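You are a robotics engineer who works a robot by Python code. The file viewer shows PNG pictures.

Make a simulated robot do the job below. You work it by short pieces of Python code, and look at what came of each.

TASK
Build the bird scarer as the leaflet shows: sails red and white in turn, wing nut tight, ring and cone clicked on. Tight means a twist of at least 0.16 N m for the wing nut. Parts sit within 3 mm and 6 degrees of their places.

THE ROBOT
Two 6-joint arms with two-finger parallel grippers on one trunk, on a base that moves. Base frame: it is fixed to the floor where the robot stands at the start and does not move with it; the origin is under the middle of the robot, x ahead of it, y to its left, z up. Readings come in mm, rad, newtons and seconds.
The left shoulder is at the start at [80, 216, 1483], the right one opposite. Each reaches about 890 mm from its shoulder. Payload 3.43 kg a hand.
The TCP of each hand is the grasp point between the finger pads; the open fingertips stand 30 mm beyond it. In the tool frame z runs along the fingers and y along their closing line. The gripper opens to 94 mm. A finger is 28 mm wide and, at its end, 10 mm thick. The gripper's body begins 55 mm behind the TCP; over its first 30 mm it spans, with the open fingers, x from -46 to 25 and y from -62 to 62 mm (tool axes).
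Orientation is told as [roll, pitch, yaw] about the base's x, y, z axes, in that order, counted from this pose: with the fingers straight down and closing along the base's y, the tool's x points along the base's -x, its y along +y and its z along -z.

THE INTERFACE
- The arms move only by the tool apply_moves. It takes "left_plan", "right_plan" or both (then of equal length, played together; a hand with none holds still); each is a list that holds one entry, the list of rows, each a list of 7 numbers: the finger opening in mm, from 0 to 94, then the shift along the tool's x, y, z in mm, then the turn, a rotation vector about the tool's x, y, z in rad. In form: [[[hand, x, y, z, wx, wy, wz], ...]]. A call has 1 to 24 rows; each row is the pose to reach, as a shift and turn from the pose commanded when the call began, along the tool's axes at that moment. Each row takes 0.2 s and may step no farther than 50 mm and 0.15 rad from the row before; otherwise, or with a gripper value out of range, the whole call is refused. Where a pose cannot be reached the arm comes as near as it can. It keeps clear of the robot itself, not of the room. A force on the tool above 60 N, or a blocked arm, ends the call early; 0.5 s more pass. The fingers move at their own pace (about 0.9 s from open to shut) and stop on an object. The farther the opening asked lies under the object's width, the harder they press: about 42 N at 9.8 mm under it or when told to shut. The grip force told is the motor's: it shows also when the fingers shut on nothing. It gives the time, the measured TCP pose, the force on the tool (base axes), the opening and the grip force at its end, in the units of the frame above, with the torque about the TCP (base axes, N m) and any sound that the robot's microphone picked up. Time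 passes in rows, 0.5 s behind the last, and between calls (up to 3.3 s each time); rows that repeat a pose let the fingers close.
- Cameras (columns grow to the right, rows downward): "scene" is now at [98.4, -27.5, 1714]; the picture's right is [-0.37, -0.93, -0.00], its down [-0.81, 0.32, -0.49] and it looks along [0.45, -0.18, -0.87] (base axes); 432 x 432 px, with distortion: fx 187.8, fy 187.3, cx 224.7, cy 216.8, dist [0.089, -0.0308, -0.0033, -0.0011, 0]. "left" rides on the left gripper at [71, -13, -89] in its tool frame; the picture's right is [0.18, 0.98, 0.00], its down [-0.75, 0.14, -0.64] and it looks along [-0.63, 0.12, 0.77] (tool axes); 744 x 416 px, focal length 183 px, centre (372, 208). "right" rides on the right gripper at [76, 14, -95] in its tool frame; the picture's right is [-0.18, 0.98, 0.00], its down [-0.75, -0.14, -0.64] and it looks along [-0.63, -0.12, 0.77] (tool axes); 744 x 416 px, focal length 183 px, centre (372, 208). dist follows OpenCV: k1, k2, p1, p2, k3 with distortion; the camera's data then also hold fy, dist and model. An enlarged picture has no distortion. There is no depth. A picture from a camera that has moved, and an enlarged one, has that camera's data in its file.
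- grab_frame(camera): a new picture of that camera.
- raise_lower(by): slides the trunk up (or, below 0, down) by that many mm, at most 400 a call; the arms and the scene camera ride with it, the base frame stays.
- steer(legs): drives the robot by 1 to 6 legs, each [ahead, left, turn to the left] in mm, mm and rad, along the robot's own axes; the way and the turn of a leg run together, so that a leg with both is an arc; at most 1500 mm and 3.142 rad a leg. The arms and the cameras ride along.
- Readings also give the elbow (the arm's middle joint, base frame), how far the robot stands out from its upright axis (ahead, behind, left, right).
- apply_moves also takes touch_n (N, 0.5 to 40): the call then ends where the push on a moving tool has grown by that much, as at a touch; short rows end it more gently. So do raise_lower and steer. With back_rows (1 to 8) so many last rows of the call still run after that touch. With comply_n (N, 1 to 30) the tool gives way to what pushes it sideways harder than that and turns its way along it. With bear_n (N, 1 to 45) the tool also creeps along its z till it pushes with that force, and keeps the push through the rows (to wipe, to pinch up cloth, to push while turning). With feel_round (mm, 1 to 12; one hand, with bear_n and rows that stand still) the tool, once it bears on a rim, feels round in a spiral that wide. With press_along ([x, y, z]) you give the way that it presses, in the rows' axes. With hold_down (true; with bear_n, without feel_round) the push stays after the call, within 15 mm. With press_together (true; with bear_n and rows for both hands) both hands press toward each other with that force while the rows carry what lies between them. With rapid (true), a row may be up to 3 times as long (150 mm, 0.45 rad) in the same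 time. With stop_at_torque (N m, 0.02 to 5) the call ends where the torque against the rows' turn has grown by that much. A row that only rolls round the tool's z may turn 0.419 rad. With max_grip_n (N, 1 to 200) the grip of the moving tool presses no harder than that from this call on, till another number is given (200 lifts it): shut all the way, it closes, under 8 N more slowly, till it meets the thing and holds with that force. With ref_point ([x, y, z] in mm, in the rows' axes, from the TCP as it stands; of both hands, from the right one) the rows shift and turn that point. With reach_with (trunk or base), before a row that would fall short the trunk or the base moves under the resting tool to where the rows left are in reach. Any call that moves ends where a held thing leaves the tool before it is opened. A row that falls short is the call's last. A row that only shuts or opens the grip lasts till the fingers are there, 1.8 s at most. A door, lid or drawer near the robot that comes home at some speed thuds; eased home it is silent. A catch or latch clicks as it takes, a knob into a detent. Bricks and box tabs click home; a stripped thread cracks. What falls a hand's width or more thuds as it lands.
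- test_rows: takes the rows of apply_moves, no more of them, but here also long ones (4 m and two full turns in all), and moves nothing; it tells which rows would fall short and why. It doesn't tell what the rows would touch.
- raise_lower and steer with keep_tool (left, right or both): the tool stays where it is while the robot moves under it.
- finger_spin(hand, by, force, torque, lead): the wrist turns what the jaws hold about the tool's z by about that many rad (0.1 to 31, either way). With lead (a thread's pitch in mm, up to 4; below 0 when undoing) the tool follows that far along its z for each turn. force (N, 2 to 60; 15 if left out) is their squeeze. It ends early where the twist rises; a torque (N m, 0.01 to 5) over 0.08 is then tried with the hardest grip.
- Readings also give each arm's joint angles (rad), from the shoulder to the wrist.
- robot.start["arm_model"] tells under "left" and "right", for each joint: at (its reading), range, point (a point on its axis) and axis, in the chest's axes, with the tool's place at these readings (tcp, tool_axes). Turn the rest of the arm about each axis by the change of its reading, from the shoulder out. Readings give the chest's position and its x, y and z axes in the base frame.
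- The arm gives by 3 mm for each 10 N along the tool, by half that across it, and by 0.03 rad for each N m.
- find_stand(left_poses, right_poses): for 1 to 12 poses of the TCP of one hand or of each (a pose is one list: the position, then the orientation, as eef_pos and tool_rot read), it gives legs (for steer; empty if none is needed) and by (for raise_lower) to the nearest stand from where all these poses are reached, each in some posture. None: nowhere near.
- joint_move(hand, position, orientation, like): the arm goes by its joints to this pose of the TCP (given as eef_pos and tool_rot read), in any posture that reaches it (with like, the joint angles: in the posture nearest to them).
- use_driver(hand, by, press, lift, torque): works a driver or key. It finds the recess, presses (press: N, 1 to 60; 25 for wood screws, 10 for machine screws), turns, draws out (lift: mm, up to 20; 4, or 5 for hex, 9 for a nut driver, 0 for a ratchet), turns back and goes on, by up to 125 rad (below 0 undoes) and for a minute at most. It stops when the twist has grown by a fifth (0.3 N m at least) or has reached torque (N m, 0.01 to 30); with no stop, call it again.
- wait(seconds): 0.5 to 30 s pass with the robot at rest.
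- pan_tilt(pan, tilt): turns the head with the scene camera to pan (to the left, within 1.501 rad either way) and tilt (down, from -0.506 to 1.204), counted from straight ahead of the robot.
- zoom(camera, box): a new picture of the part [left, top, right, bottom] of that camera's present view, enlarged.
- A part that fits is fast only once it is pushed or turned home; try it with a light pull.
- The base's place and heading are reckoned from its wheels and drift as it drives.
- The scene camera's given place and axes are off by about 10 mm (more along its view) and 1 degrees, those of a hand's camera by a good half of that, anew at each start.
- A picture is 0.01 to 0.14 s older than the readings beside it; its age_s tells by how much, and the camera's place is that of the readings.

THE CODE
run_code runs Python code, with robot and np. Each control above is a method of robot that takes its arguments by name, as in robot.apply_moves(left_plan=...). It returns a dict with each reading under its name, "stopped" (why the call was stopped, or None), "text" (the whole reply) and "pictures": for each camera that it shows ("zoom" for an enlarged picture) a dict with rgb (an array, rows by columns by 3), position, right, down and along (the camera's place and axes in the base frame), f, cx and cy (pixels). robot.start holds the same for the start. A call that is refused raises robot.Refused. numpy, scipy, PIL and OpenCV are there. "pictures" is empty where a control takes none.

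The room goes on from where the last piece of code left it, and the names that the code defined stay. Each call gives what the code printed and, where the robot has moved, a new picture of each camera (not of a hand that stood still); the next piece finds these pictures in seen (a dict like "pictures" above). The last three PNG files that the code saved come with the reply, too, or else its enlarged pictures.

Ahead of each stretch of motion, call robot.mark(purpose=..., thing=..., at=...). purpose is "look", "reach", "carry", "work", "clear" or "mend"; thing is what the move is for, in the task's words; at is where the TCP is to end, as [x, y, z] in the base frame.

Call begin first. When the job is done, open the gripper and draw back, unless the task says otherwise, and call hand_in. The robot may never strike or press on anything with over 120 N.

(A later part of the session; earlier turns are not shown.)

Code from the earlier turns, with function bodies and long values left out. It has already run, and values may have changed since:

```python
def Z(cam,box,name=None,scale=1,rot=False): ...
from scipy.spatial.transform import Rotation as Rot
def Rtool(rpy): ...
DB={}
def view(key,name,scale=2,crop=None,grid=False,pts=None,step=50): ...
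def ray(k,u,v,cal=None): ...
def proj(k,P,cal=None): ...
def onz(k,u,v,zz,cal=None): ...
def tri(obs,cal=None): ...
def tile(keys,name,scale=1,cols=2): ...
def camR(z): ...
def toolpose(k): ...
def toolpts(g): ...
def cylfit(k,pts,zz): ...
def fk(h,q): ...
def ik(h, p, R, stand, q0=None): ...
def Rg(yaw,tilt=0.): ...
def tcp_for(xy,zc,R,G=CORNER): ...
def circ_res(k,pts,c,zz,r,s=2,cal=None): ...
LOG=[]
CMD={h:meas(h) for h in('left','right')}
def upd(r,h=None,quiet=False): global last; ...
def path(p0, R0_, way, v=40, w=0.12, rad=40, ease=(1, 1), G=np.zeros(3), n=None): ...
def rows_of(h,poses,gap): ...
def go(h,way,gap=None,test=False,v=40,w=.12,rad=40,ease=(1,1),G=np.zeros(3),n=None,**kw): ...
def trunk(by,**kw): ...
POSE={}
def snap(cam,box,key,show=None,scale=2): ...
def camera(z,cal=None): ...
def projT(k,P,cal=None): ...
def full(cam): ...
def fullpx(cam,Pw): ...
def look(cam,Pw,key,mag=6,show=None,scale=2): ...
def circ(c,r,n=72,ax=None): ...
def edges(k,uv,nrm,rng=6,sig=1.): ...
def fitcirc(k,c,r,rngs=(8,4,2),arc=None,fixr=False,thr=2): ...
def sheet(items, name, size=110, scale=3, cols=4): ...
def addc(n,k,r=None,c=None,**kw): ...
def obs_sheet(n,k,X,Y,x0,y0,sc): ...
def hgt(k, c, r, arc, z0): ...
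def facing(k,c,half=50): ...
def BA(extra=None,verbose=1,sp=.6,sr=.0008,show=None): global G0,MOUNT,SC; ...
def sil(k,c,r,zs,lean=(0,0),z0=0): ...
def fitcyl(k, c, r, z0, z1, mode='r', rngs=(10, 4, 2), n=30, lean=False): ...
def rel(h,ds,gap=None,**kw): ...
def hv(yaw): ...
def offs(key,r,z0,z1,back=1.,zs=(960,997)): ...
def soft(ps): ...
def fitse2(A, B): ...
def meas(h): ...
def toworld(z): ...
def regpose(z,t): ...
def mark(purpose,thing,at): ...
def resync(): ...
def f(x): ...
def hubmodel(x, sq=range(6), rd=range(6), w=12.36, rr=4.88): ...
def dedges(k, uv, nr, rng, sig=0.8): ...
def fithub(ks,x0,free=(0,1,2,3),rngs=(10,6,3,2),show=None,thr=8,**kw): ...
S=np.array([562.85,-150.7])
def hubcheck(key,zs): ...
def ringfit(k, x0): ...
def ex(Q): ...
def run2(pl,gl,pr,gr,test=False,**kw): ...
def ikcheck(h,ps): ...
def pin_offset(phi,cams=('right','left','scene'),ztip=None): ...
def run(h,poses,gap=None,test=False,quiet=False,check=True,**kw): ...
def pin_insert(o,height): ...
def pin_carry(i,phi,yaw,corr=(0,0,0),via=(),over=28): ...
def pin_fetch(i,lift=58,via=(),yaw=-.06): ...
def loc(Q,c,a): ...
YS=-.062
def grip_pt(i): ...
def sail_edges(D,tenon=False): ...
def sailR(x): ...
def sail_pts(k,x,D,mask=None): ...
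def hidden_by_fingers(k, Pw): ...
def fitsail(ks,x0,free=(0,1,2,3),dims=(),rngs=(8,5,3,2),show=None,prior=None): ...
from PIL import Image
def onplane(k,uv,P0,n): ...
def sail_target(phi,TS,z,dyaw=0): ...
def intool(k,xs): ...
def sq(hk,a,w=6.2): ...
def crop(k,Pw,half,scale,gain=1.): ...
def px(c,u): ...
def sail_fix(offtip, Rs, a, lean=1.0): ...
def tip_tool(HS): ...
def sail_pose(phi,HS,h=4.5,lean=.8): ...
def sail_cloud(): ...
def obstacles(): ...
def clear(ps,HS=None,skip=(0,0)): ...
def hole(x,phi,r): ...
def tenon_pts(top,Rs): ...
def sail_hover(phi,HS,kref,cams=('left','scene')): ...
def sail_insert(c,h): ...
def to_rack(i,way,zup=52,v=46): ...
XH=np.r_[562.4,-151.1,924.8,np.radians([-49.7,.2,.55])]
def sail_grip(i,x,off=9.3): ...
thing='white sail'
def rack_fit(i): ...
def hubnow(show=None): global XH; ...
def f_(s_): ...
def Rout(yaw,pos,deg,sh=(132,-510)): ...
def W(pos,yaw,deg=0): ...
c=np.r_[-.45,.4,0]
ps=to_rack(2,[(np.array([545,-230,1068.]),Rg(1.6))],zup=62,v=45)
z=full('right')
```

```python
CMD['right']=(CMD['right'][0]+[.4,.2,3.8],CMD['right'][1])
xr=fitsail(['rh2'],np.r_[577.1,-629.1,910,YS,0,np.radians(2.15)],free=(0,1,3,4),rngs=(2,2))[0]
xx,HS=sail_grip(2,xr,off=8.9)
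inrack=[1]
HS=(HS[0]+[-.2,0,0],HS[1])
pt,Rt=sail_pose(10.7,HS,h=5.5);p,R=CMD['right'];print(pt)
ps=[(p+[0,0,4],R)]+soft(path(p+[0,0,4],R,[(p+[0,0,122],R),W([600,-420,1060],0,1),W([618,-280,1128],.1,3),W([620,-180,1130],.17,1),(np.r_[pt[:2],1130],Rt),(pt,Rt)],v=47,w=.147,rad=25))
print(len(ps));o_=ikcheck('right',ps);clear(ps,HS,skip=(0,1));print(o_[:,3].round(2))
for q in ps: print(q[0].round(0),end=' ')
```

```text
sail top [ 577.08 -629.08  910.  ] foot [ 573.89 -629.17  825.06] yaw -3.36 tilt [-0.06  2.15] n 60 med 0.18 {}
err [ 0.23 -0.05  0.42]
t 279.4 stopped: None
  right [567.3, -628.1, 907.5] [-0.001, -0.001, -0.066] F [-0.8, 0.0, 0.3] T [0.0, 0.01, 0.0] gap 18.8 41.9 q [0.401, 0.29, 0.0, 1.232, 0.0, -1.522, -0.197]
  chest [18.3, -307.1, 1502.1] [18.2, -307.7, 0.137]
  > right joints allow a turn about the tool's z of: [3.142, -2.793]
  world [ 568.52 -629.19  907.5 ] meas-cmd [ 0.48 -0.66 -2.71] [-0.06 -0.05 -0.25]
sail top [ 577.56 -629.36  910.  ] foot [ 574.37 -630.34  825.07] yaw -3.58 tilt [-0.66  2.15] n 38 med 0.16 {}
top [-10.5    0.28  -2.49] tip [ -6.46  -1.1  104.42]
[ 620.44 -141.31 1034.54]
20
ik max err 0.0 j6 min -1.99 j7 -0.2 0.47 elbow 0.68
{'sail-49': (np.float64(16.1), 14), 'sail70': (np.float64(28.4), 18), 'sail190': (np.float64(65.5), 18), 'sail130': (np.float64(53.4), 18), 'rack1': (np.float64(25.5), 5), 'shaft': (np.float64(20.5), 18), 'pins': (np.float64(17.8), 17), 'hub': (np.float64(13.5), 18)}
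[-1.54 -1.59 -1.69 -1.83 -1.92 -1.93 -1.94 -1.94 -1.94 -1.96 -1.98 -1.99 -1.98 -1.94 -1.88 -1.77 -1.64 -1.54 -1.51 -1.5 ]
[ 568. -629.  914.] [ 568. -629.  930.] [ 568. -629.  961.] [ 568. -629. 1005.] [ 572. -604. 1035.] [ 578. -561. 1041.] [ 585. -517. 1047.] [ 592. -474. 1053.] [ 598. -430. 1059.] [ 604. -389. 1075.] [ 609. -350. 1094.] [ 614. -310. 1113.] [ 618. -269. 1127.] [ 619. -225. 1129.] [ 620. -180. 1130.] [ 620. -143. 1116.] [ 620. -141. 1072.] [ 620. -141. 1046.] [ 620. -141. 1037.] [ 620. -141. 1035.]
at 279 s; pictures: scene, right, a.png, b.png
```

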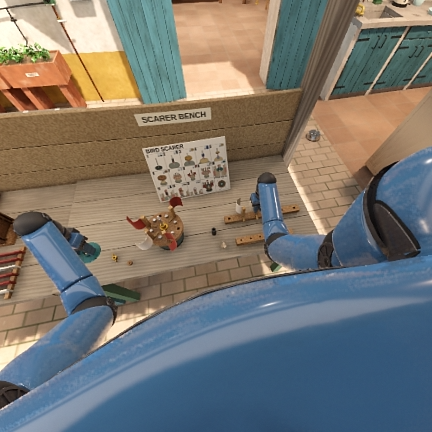

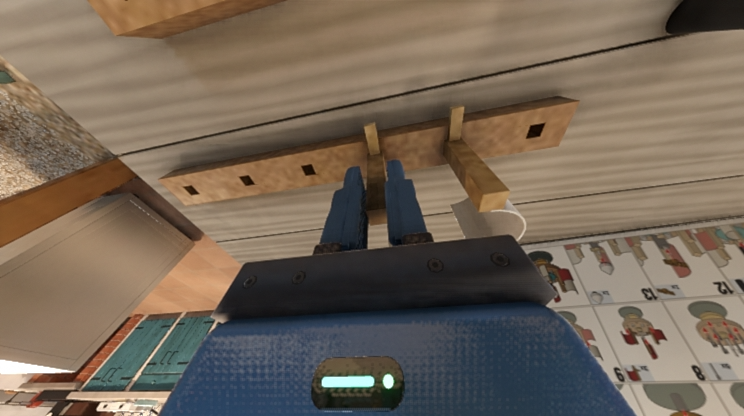

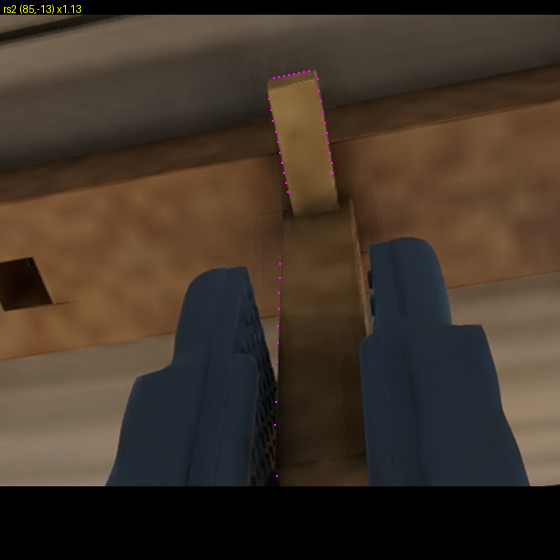

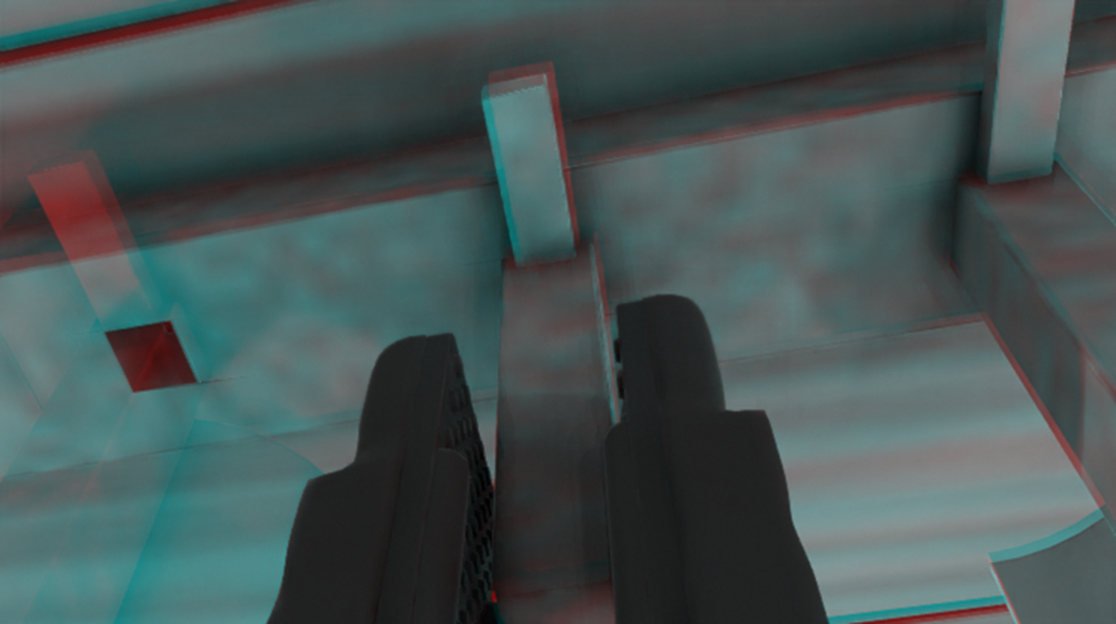

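```python
CMD['right']=(CMD['right'][0]-[0,0,2.6],CMD['right'][1]);p,R=CMD['right']
ps=[(p+[0,0,4],R)]+soft(path(p+[0,0,4],R,[(p+[0,0,124],R),W([600,-420,1060],0,1.5),W([618,-280,1128],.1,4),W([620,-180,1130],.17,1),(np.r_[pt[:2],1130],Rt),(pt,Rt)],v=45,w=.147,rad=25))
print(len(ps));o_=ikcheck('right',ps);clear(ps,HS,skip=(0,1))
assert o_[:,3].min()>-1.99
print(run('right',[(pt-[0,0,29],Rt)],test=True)['text'])
mark('carry','white sail',pt-[0,0,27])
r=run('right',ps,gap=5)
off,dy,Rs,n,a=sail_hover(10.7,HS,'rs2')
view('r%dh'%n,'c.png',scale=2)
```

```text
20
ik max err 0.0 j6 min -1.98 j7 -0.2 0.47 elbow 0.68
{'sail-49': (np.float64(16.3), 14), 'sail70': (np.float64(28.4), 18), 'sail190': (np.float64(65.5), 18), 'sail130': (np.float64(53.4), 18), 'rack1': (np.float64(25.2), 5), 'shaft': (np.float64(20.5), 18), 'pins': (np.float64(17.8), 17), 'hub': (np.float64(13.5), 18)}
1 rows: every row is in reach
every row is in reach
t 283.7 stopped: None
  right [620.4, -141.6, 1033.6] [0.011, -0.021, 0.168] F [1.1, 0.3, -0.4] T [-0.03, -0.01, 0.01] gap 18.8 41.5 q [-0.501, 0.84, 0.0, 0.698, 0.0, -1.517, 0.473]
  chest [18.2, -306.5, 1502.1] [18.1, -307.7, 0.139]
  > right joints allow a turn about the tool's z of: [2.443, -3.491]
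  world [ 620.08 -142.52 1033.6 ] meas-cmd [-0.36 -1.21 -0.94] [-0.13  0.14  0.03]
hub [ 562.75 -149.91  924.88] ang -50.38 tilt [0. 0.] n 17 med 0.11
tip offset [-1.17 -2.28  5.19] rad/tan [-1.53 -2.06] dyaw 0.21 sail lean [0.93 0.27] meas-cmd [-0.53 -1.08 -0.2 ]
hub [ 562.01 -149.4   924.8 ] ang -48.63 tilt [0. 0.] n 4 med 0.04
hub [ 561.88 -150.55  924.8 ] ang -49.97 tilt [0. 0.] n 36 med 0.16
at 284 s; pictures: scene, right, a.png, b.png, c.png
```

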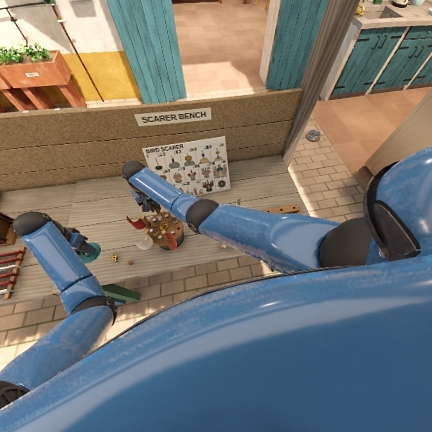

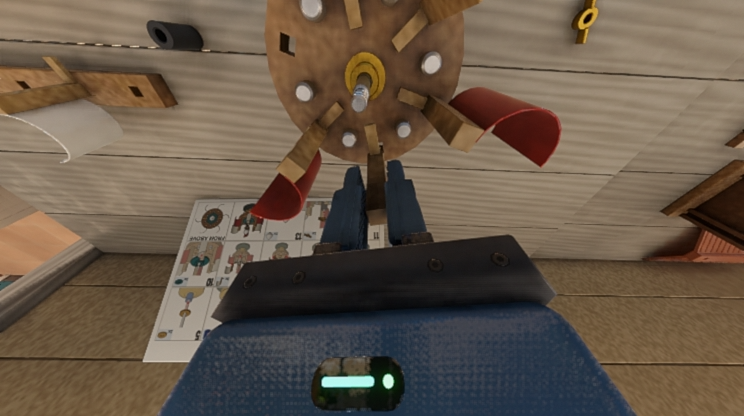

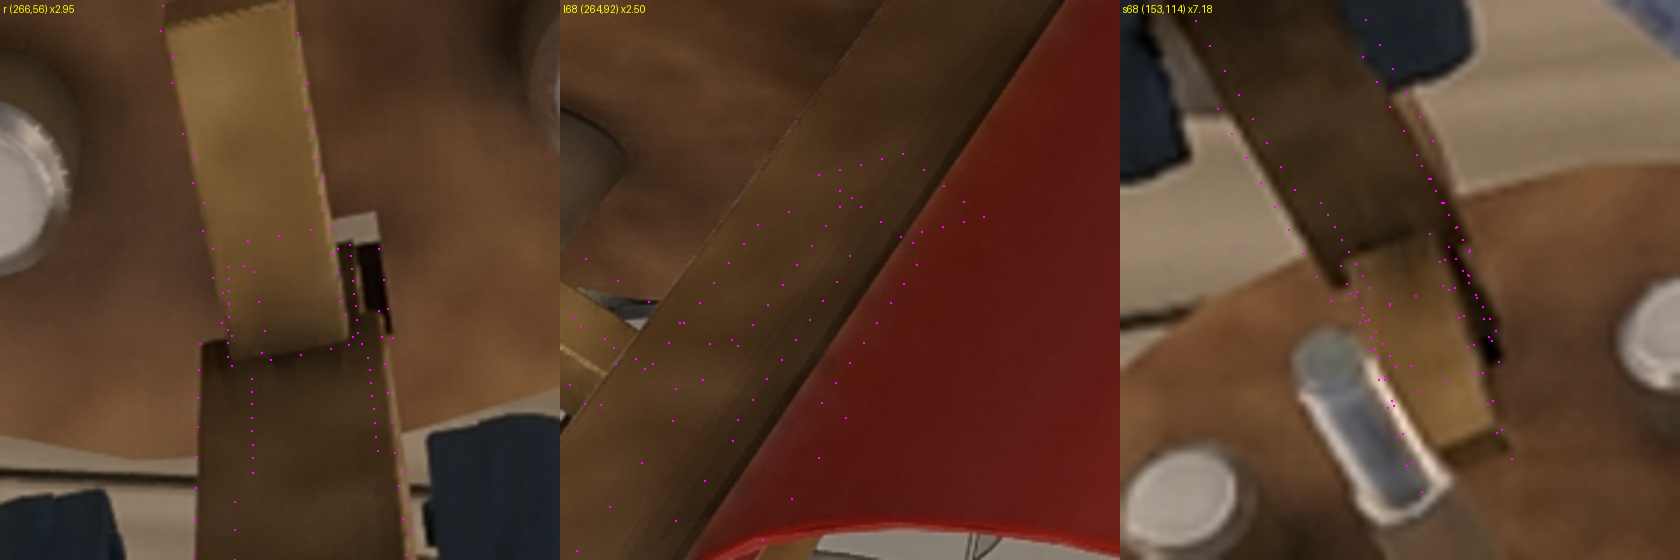

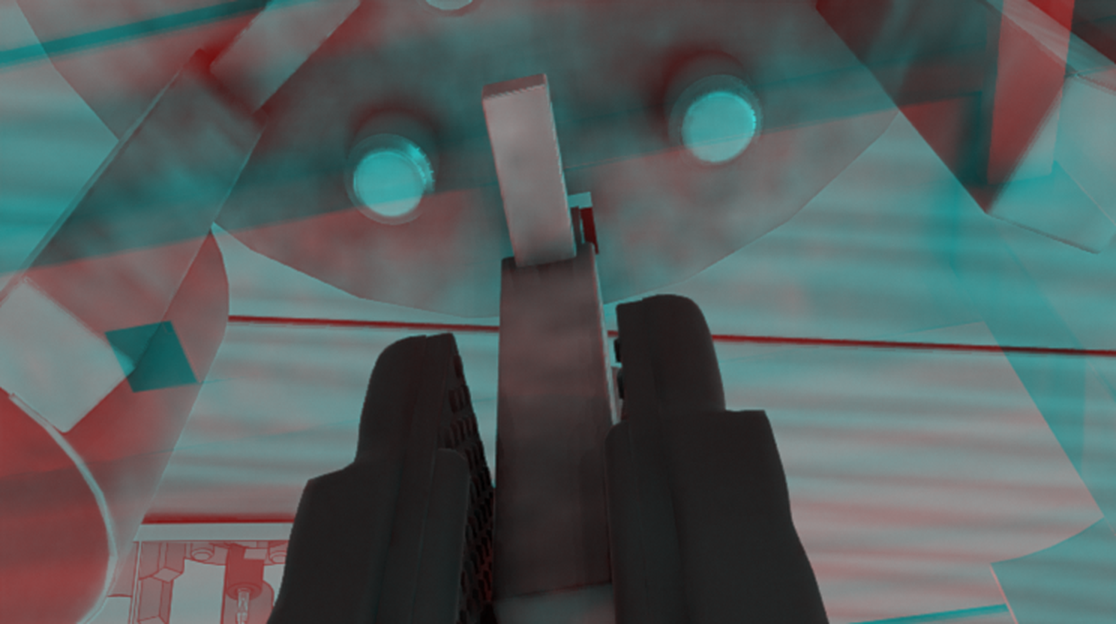

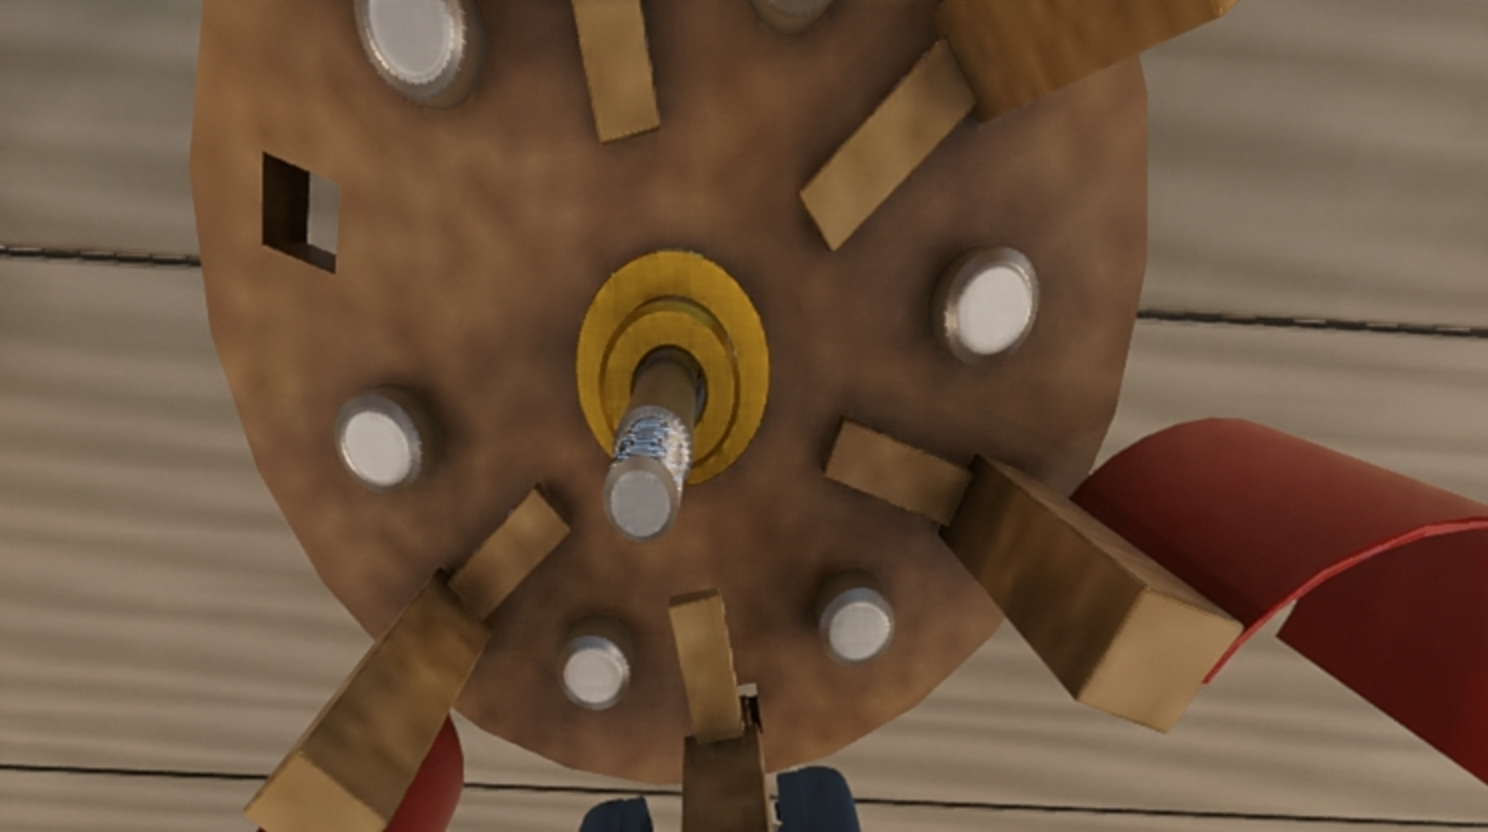

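```python
def direct(n,phi,HS,org,corners):
    k='r%d'%n;p,R=POSE[DB[k]['pid']];hk,a=hole(XH,phi,68);Rz=Rot.from_euler('z',a).as_matrix();tip=p+R@tip_tool(HS)
    for uv,c in corners:
        Q=onplane(k,np.array(uv)/2.947+org,hk,np.array([0,0,1.]))-Rz@np.r_[c,0];o=tip-Q;print('offset',o,'rad/tan',(Rz.T@o)[:2])
direct(n,10.7,HS,(266,56),[((376,212),(-6.25,6.25)),((391,331),(6.25,6.25))])
```

```text
offset [-0.63 -2.36  5.27] rad/tan [-1.02 -2.22]
offset [-0.35 -1.98  5.27] rad/tan [-0.68 -1.9 ]
at 284 s; pictures: none, as the robot has not moved
```

```python
def sail_insert(c,h):
    c=np.r_[c[:2],0];mark('carry',thing,CMD['right'][0]+c-[0,0,h+22])
    r=rel('right',[c+[0,0,-z] for z in (1,h-1.5,h+1,h+4,h+8,h+13,h+17,h+20,h+22,h+23.5)],gap=5,touch_n=7)
    snap('right',[225,0,535,173],'tmp','a.png');look('scene',np.r_[S,950],'tmp2',mag=6,show='b.png');return r
r=sail_insert([.2,1.3],5.4)
```

```text
t 286.1 stopped: None
  right [622.5, -139.3, 1006.3] [0.011, -0.021, 0.166] F [-0.8, 0.3, 1.3] T [-0.02, 0.06, 0.0] gap 18.8 42.3 q [-0.501, 0.909, 0.0, 0.468, 0.0, -1.356, 0.473]
  chest [17.9, -307.1, 1502.1] [18.1, -307.7, 0.137]
  > right joints allow a turn about the tool's z of: [2.443, -3.491]
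  world [ 622.18 -140.22 1006.3 ] meas-cmd [ 1.54 -0.2   0.66] [-0.13  0.14 -0.09]
at 286 s; pictures: scene, right, a.png, b.png
```

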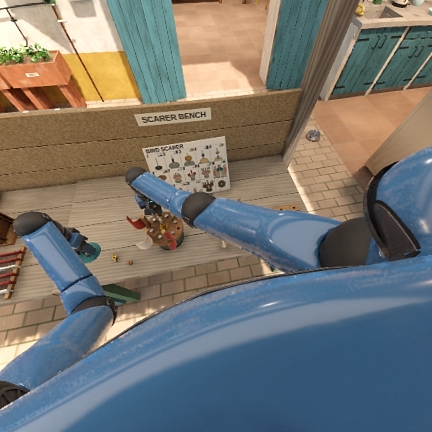

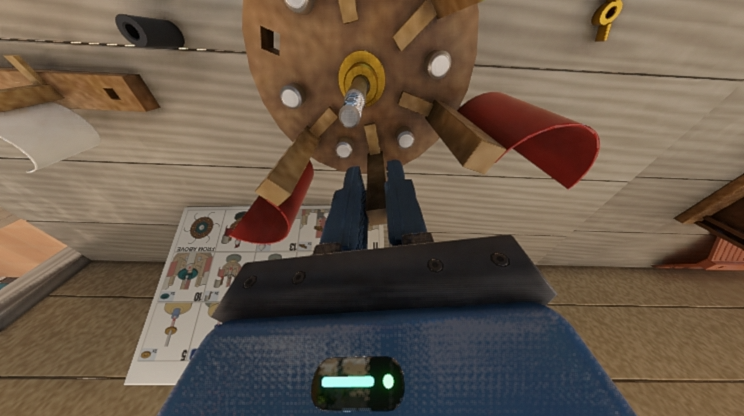

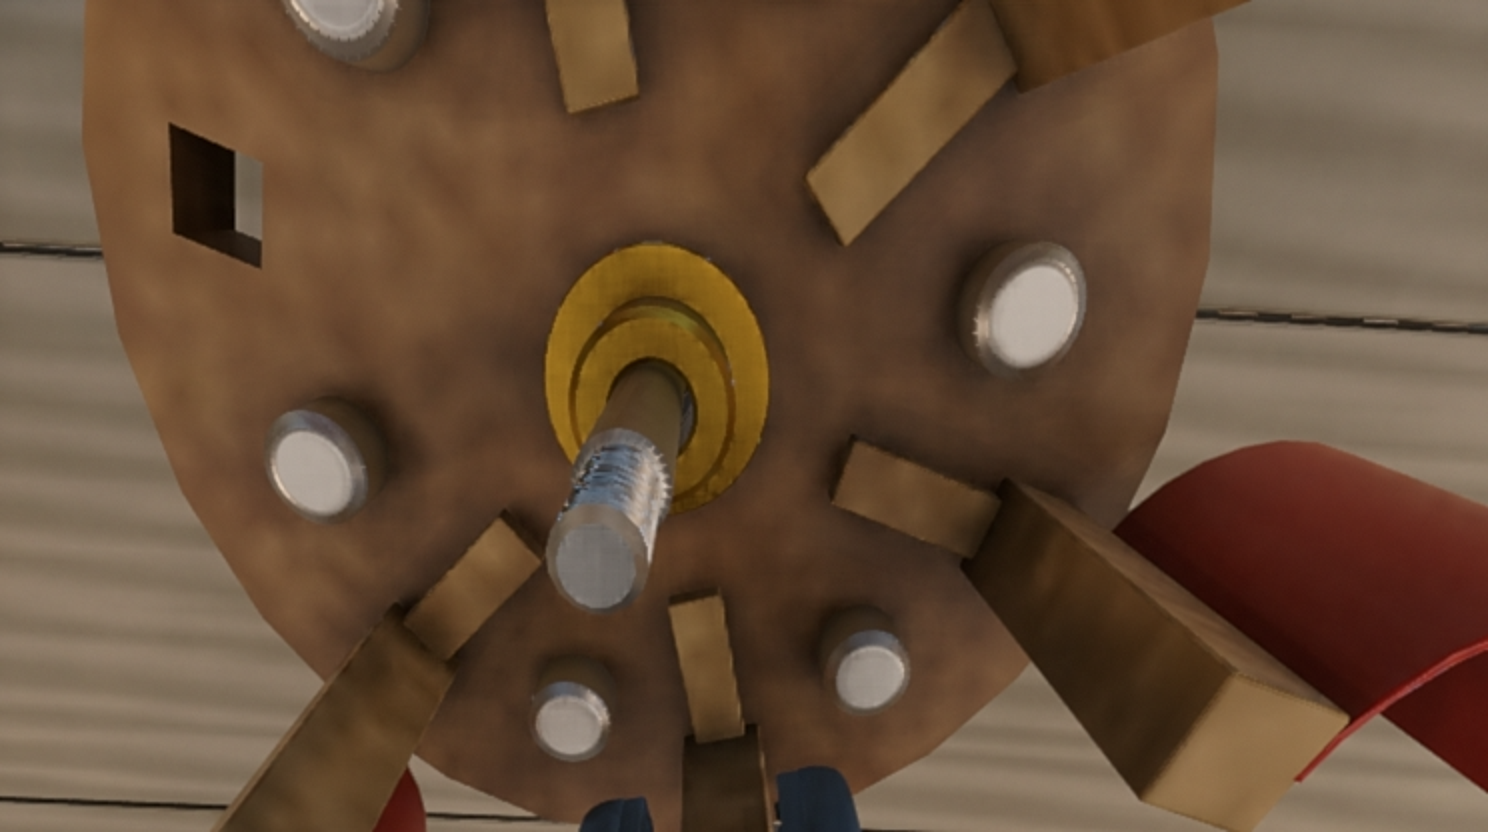

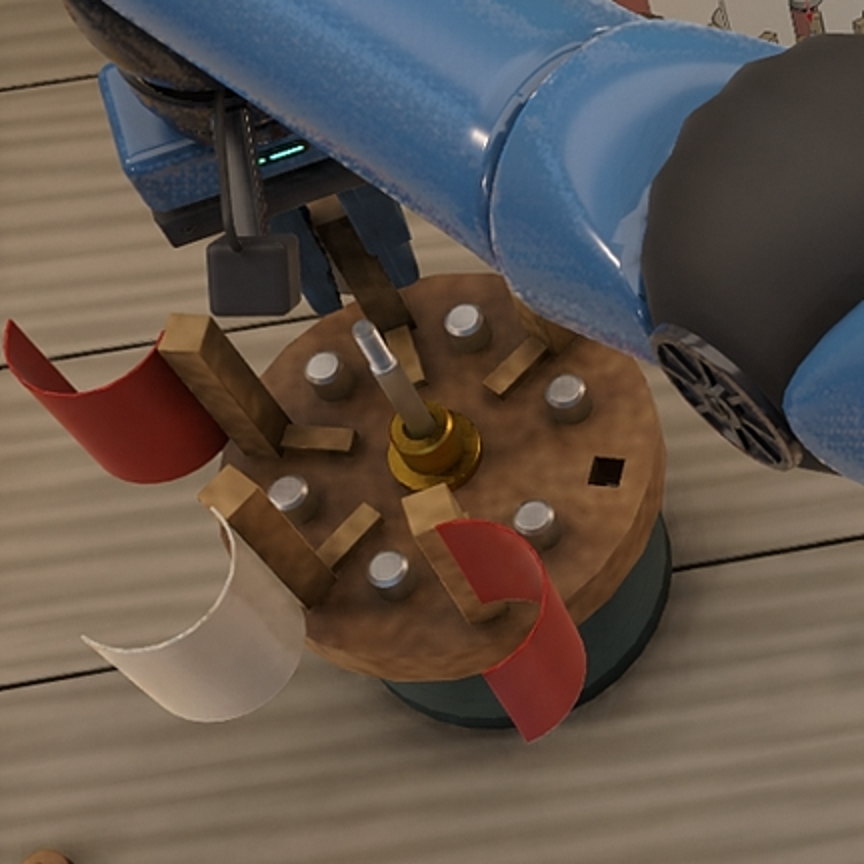

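```python
placed=[-49.3,70.7,190.7,130.7,10.7]
ps=to_rack(1,[(np.array([612,-270,1062.]),Rg(.1))],zup=58,v=42)
mark('reach','white sail',ps[-1][0]-[0,0,44])
r=run('right',ps,gap=34)
xr=rack_fit(1)
hubnow('b.png')
```

```text
17
ik max err 0.0 j6 min -1.86 j7 -0.03 0.48 elbow 0.47
{'sail-49': (np.float64(20.3), 3), 'sail70': (np.float64(36.2), 3), 'sail190': (np.float64(98.4), 4), 'sail130': (np.float64(79.3), 3), 'sail10': (np.float64(11.8), 3), 'rack1': (np.float64(14.2), 16), 'shaft': (np.float64(33.7), 3), 'pins': (np.float64(78.8), 3), 'hub': (np.float64(96.4), 3)}
t 290.2 stopped: None
  right [568.4, -551.5, 955.7] [-0.004, 0.001, -0.066] F [-0.1, -0.2, -0.5] T [0.01, 0.0, 0.01] gap 34.0 0.0 q [0.234, 0.248, 0.0, 1.442, -0.003, -1.689, -0.03]
  chest [18.1, -307.3, 1502.1] [18.2, -307.7, 0.137]
  > right joints allow a turn about the tool's z of: [2.967, -2.967]
  world [ 569.37 -552.58  955.7 ] meas-cmd [-2.06 -0.11  1.7 ] [-0.23  0.07 -0.05]
[(40, array([ 578.57, -554.  ])), (45, array([ 580.66, -554.17])), (60, array([ 581.78, -554.26])), (60, array([ 581.78, -554.26])), (60, array([ 583.19, -554.38]))]
sail top [ 581.93 -554.16  910.  ] foot [ 578.55 -554.4   825.07] yaw -3.28 tilt [-0.16  2.27] n 62 med 0.15 {}
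hub [ 561.47 -150.43  924.8 ] ang -49.76 tilt [0. 0.] n 41 med 0.19
at 290 s; pictures: scene, right, a.png, b.png
```

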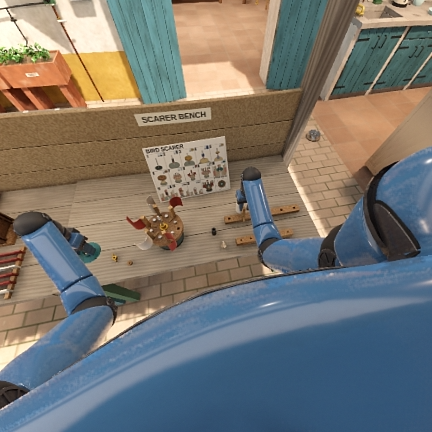

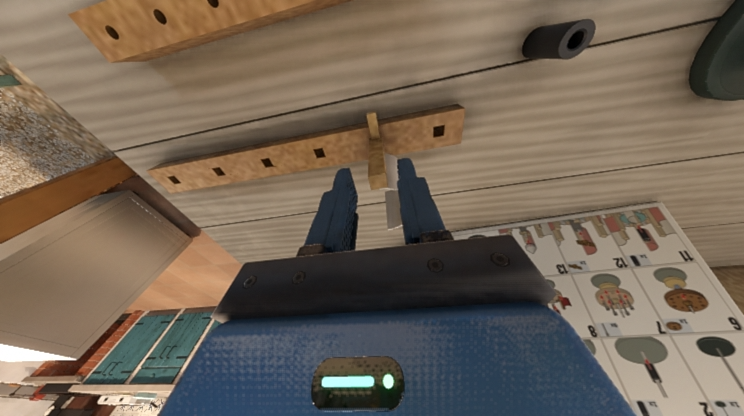

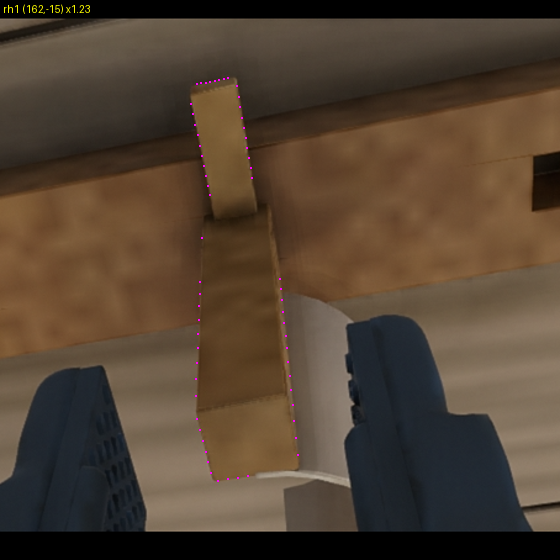

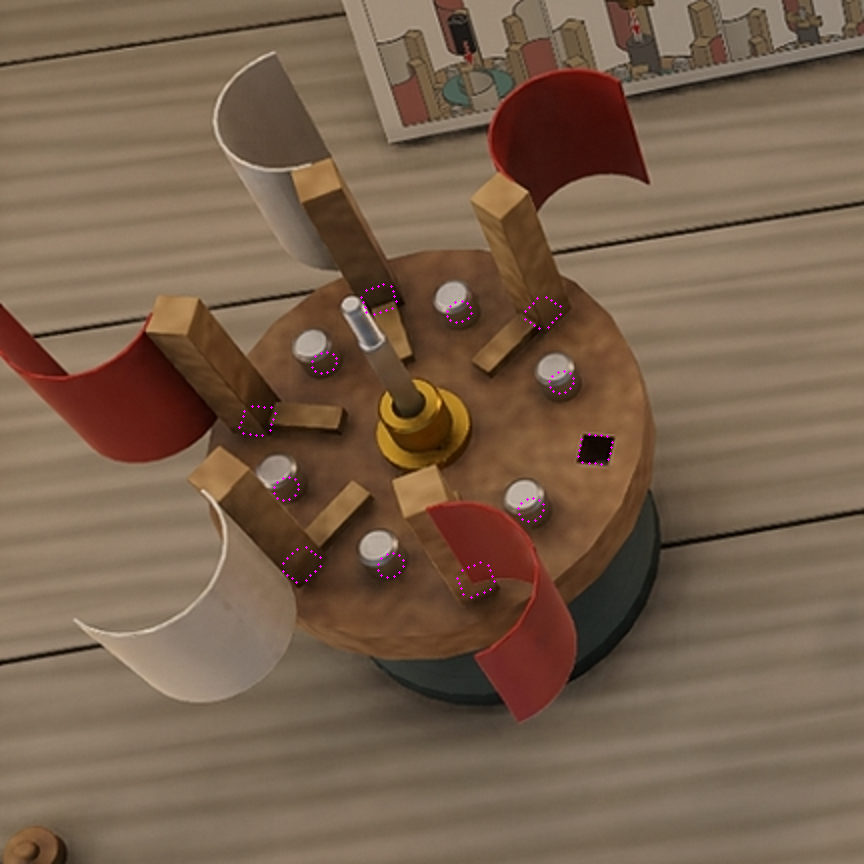

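```python
XH[3]=np.radians(-50.1)
def sail_grip(i,x,off=9.3):
    z=full('right');p,R=POSE[z['pid']];err=p-CMD['right'][0]
    g=np.r_[x[:2],910.]-off*hv(x[3])-.35*err;Rn=Rg(x[3])
    print('err',err)
    ps=soft(path(*CMD['right'],[(np.r_[g[:2],CMD['right'][0][2]-12],Rn),(g,Rn)],v=14,rad=8))
    run('right',ps+[ps[-1]],gap=[34]*len(ps)+[5])
    k='rs%d'%i;snap('right',[315,110,439,215],k)
    xx=fitsail([k],x,free=(0,1,3,4),show='a.png')[0];H=intool(k,xx);print('top',H[0],'tip',tip_tool(H))
    A=DB['rs4']['rgb'].astype(float);B=DB[k]['rgb'].astype(float)
    Image.fromarray(np.dstack([A[...,0],B[...,0],B[...,0]]).astype('uint8')).resize((1116,624),Image.LANCZOS).save('b.png')
    return xx,H
xx,HS=sail_grip(1,xr,off=9.3)
inrack=[]
HS=(HS[0]+[-.2,0,0],HS[1])
pt,Rt=sail_pose(250.7,HS,h=5.5);p,R=CMD['right'];print(pt)
ps=[(p+[0,0,4],R)]+soft(path(p+[0,0,4],R,[(p+[0,0,55],R),W([540,-400,1020],-1.3),W([524,-290,1046],-1.88),(np.r_[pt[:2],1054],Rt),(pt,Rt)],v=40,w=.145,rad=18))
print(len(ps));o_=ikcheck('right',ps);clear(ps,HS,skip=(0,1));print(o_[:,3].round(2))
for q in ps: print(q[0].round(0),end=' ')
```

```text
err [-1.57 -0.44  1.49]
t 292.3 stopped: None
  right [571.5, -554.3, 910.5] [-0.004, 0.002, -0.066] F [0.5, 0.7, -0.8] T [0.03, 0.01, 0.0] gap 18.9 41.7 q [0.237, 0.267, 0.0, 1.276, -0.003, -1.543, -0.033]
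  chest [18.3, -307.1, 1502.1] [18.2, -307.7, 0.137]
  > right joints allow a turn about the tool's z of: [2.967, -2.967]
  world [ 572.48 -555.37  910.5 ] meas-cmd [-0.71 -1.9   1.02] [-0.22  0.13 -0.32]
sail top [ 581.13 -555.7   910.  ] foot [ 577.76 -554.97  825.07] yaw -3.54 tilt [0.49 2.27] n 44 med 0.14 {}
top [-9.    0.37  0.53] tip [ -4.92   1.44 107.45]
[ 541.35 -207.59 1037.6 ]
21
ik max err 0.0 j6 min -1.94 j7 -0.03 2.56 elbow 1.28
{'sail-49': (np.float64(30.4), 19), 'sail70': (np.float64(65.4), 19), 'sail190': (np.float64(29.1), 19), 'sail130': (np.float64(53.2), 19), 'sail10': (np.float64(53.2), 19), 'shaft': (np.float64(21.5), 19), 'pins': (np.float64(17.8), 19), 'hub': (np.float64(13.3), 19)}
[-1.55 -1.59 -1.68 -1.73 -1.75 -1.78 -1.8  -1.82 -1.84 -1.86 -1.88 -1.9  -1.91 -1.93 -1.94 -1.94 -1.94 -1.91 -1.88 -1.85 -1.85]
[ 573. -553.  913.] [ 573. -553.  927.] [ 573. -553.  954.] [ 570. -541.  969.] [ 567. -524.  975.] [ 563. -507.  981.] [ 559. -490.  988.] [ 556. -472.  994.] [ 552. -455. 1000.] [ 548. -438. 1006.] [ 544. -421. 1013.] [ 541. -404. 1018.] [ 537. -379. 1025.] [ 533. -352. 1031.] [ 529. -325. 1038.] [ 526. -299. 1044.] [ 529. -266. 1048.] [ 537. -228. 1052.] [ 541. -208. 1047.] [ 541. -208. 1040.] [ 541. -208. 1038.]
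at 292 s; pictures: scene, right, a.png, b.png
```

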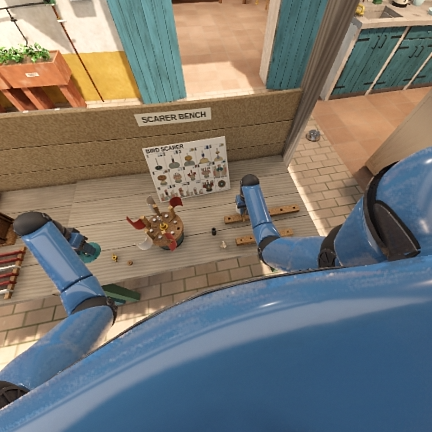

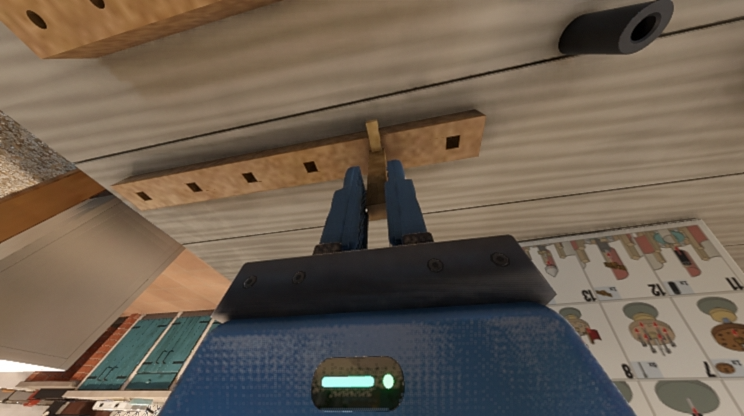

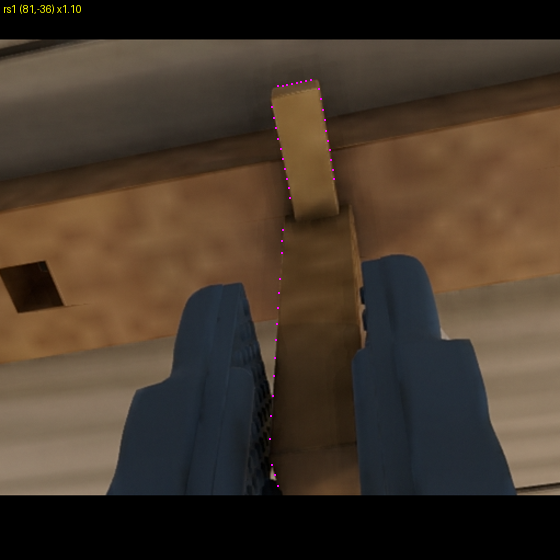

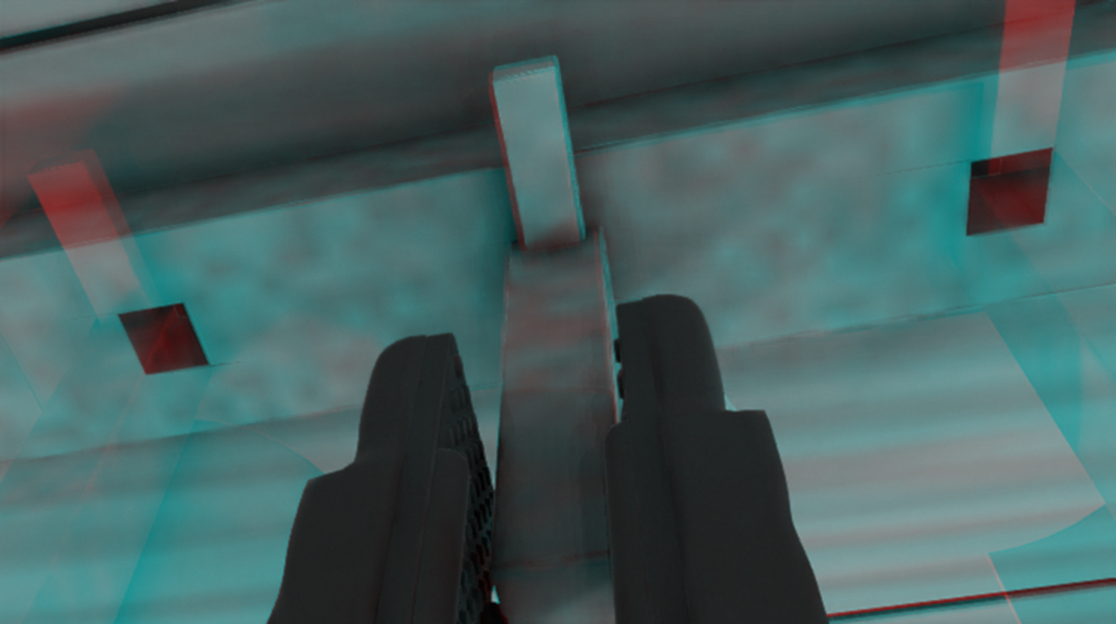

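```python
mark('carry','white sail',pt-[0,0,27])
r=run('right',ps,gap=5)
off,dy,Rs,n,a=sail_hover(250.7,HS,'rs1')
view('r%dh'%n,'c.png',scale=2)
```

```text
t 296.8 stopped: None
  right [541.0, -207.8, 1038.7] [-0.009, -0.026, -1.927] F [0.4, 0.5, -0.5] T [0.0, 0.03, 0.0] gap 18.9 42.0 q [-0.494, 0.483, 0.0, 1.344, -0.007, -1.857, 2.559]
  chest [18.2, -307.5, 1502.1] [18.1, -307.8, 0.137]
  > right joints allow a turn about the tool's z of: [0.349, -5.411]
  world [ 540.89 -208.97 1038.7 ] meas-cmd [-0.46 -1.38  1.1 ] [-0.12 -0.02 -0.07]
hub [ 563.02 -152.75  925.79] ang -51.19 tilt [0. 0.] n 10 med 0.16
tip offset [-0.37 -0.17  5.49] rad/tan [ 0.3  -0.28] dyaw 1.03 sail lean [-0.3  -0.63] meas-cmd [-1.   -1.15  0.97]
hub [ 561.61 -150.95  924.8 ] ang -49.01 tilt [0. 0.] n 7 med 0.21
hub [ 561.74 -149.14  924.8 ] ang -49.68 tilt [0. 0.] n 25 med 0.36
at 297 s; pictures: scene, right, a.png, b.png, c.png
```

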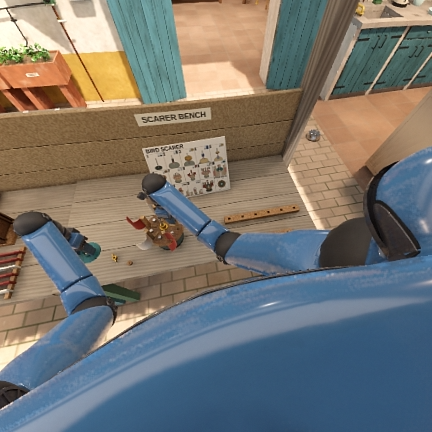

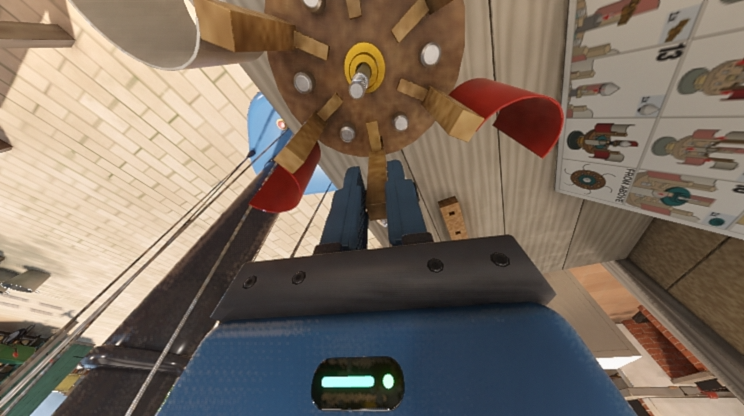

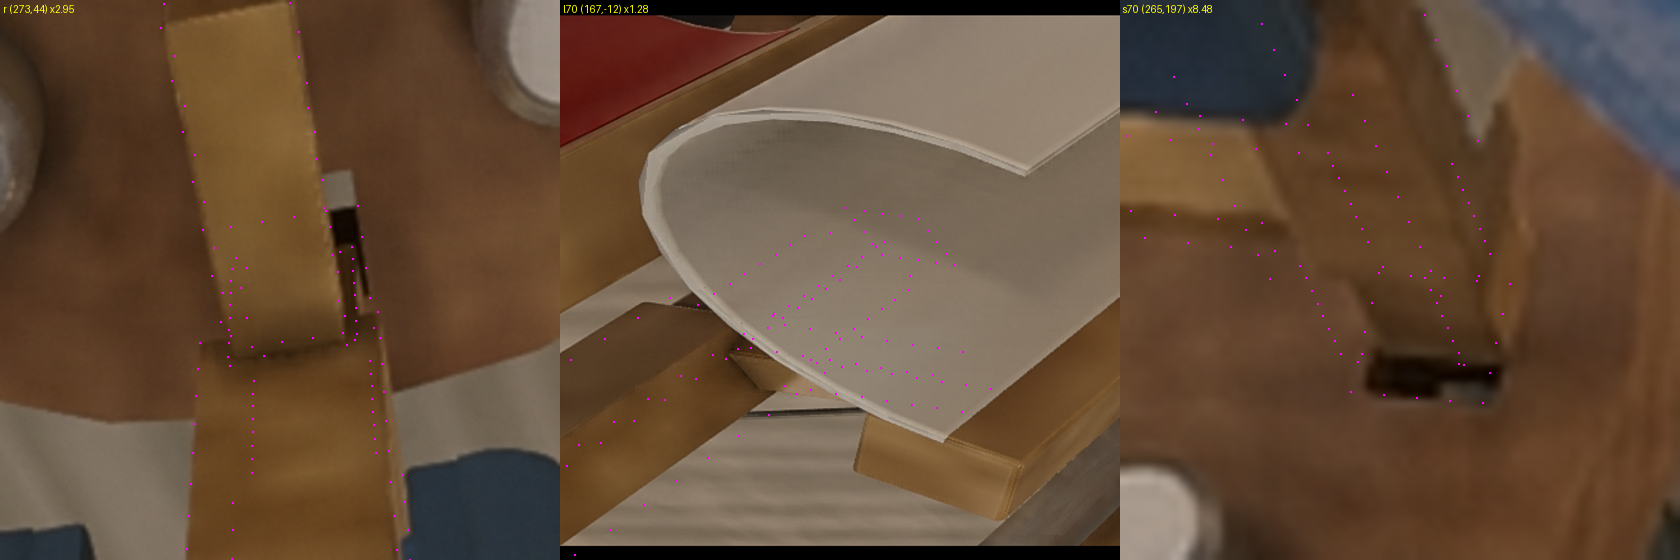

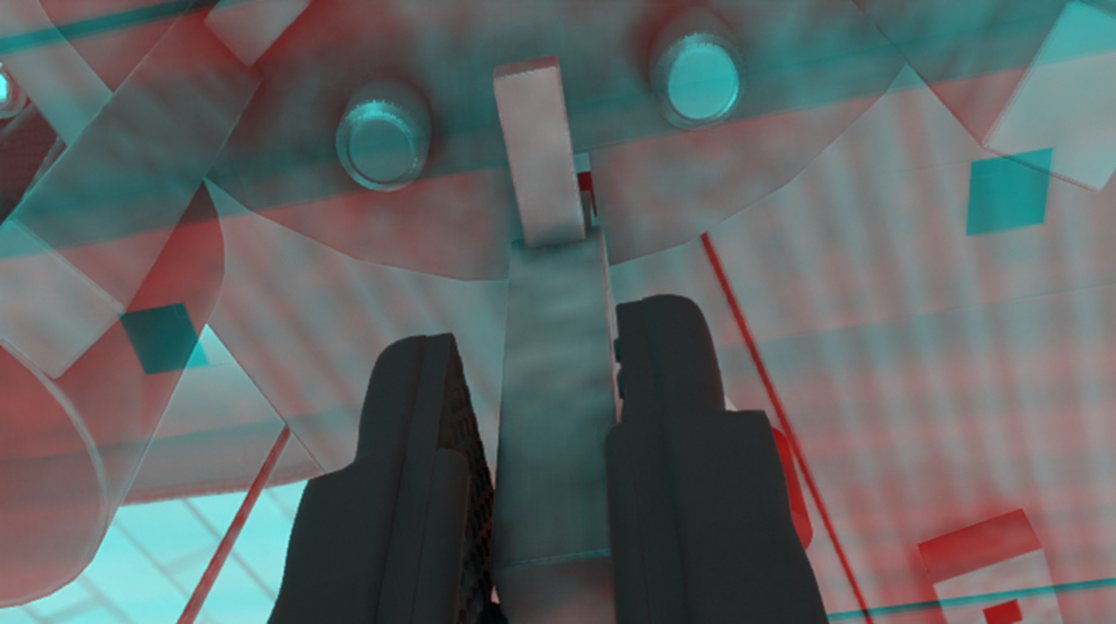

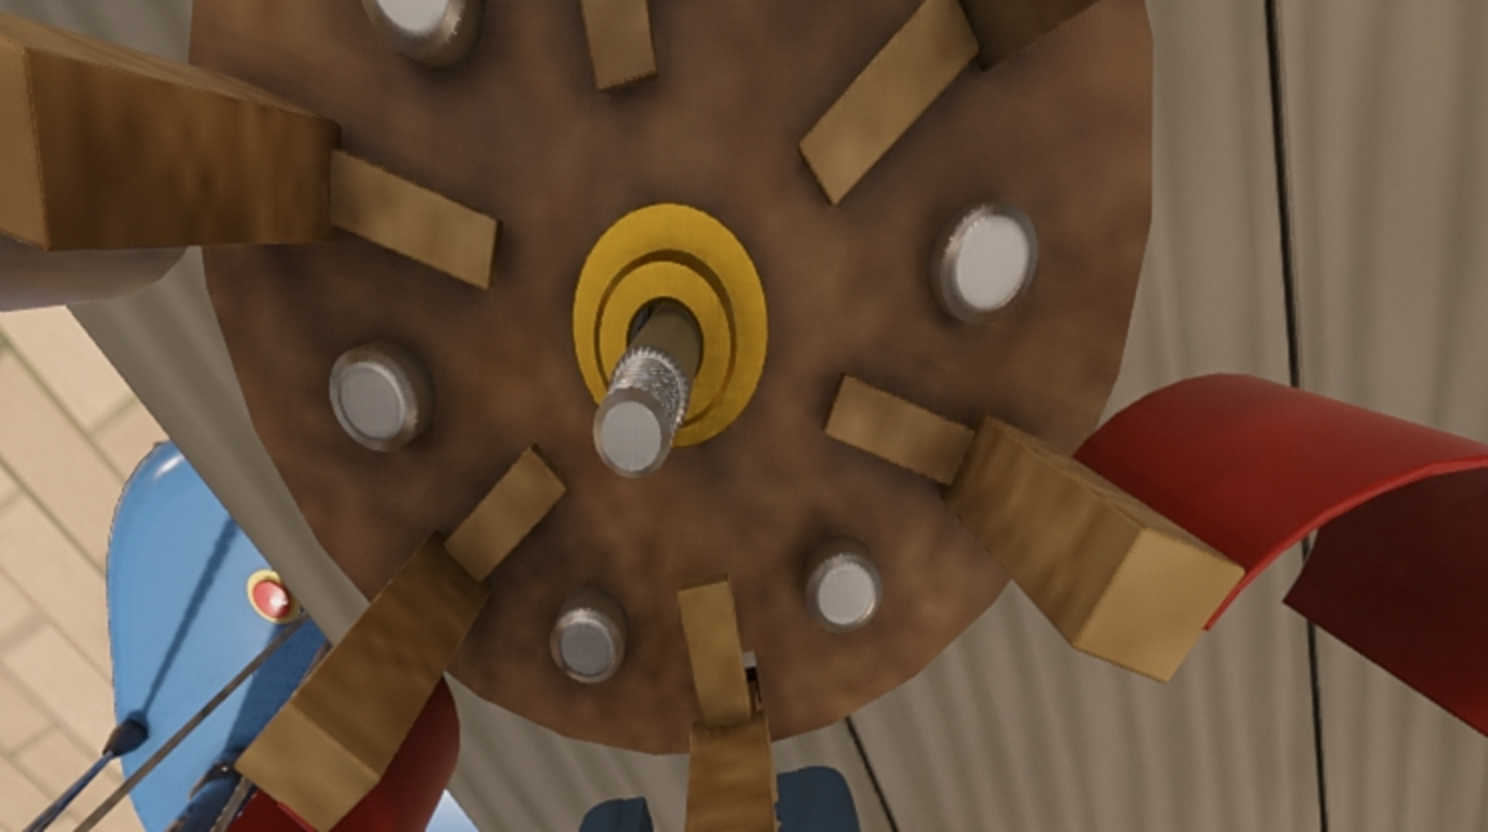

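```python
direct(n,250.7,HS,(273,44),[((351,170),(-6.25,6.25)),((367,297),(6.25,6.25))])
```

```text
offset [-1.32 -3.06  6.48] rad/tan [ 3.33 -0.19]
offset [-0.93 -3.02  6.48] rad/tan [3.15 0.17]
at 297 s; pictures: none, as the robot has not moved
```

```python
r=sail_insert([.5,1.6],5.8)
```

```text
t 299.2 stopped: None
  right [541.0, -204.6, 1010.0] [-0.01, -0.027, -1.926] F [-0.5, -0.9, 4.1] T [-0.04, 0.05, 0.02] gap 18.9 42.3 q [-0.496, 0.483, 0.0, 1.257, -0.007, -1.768, 2.56]
  chest [17.8, -307.1, 1502.2] [18.1, -307.7, 0.137]
  > right joints allow a turn about the tool's z of: [0.349, -5.411]
  world [ 540.88 -205.77 1010.  ] meas-cmd [-0.97  0.22  1.7 ] [-0.15  0.05 -0.01]
at 299 s; pictures: scene, right, a.png, b.png
```

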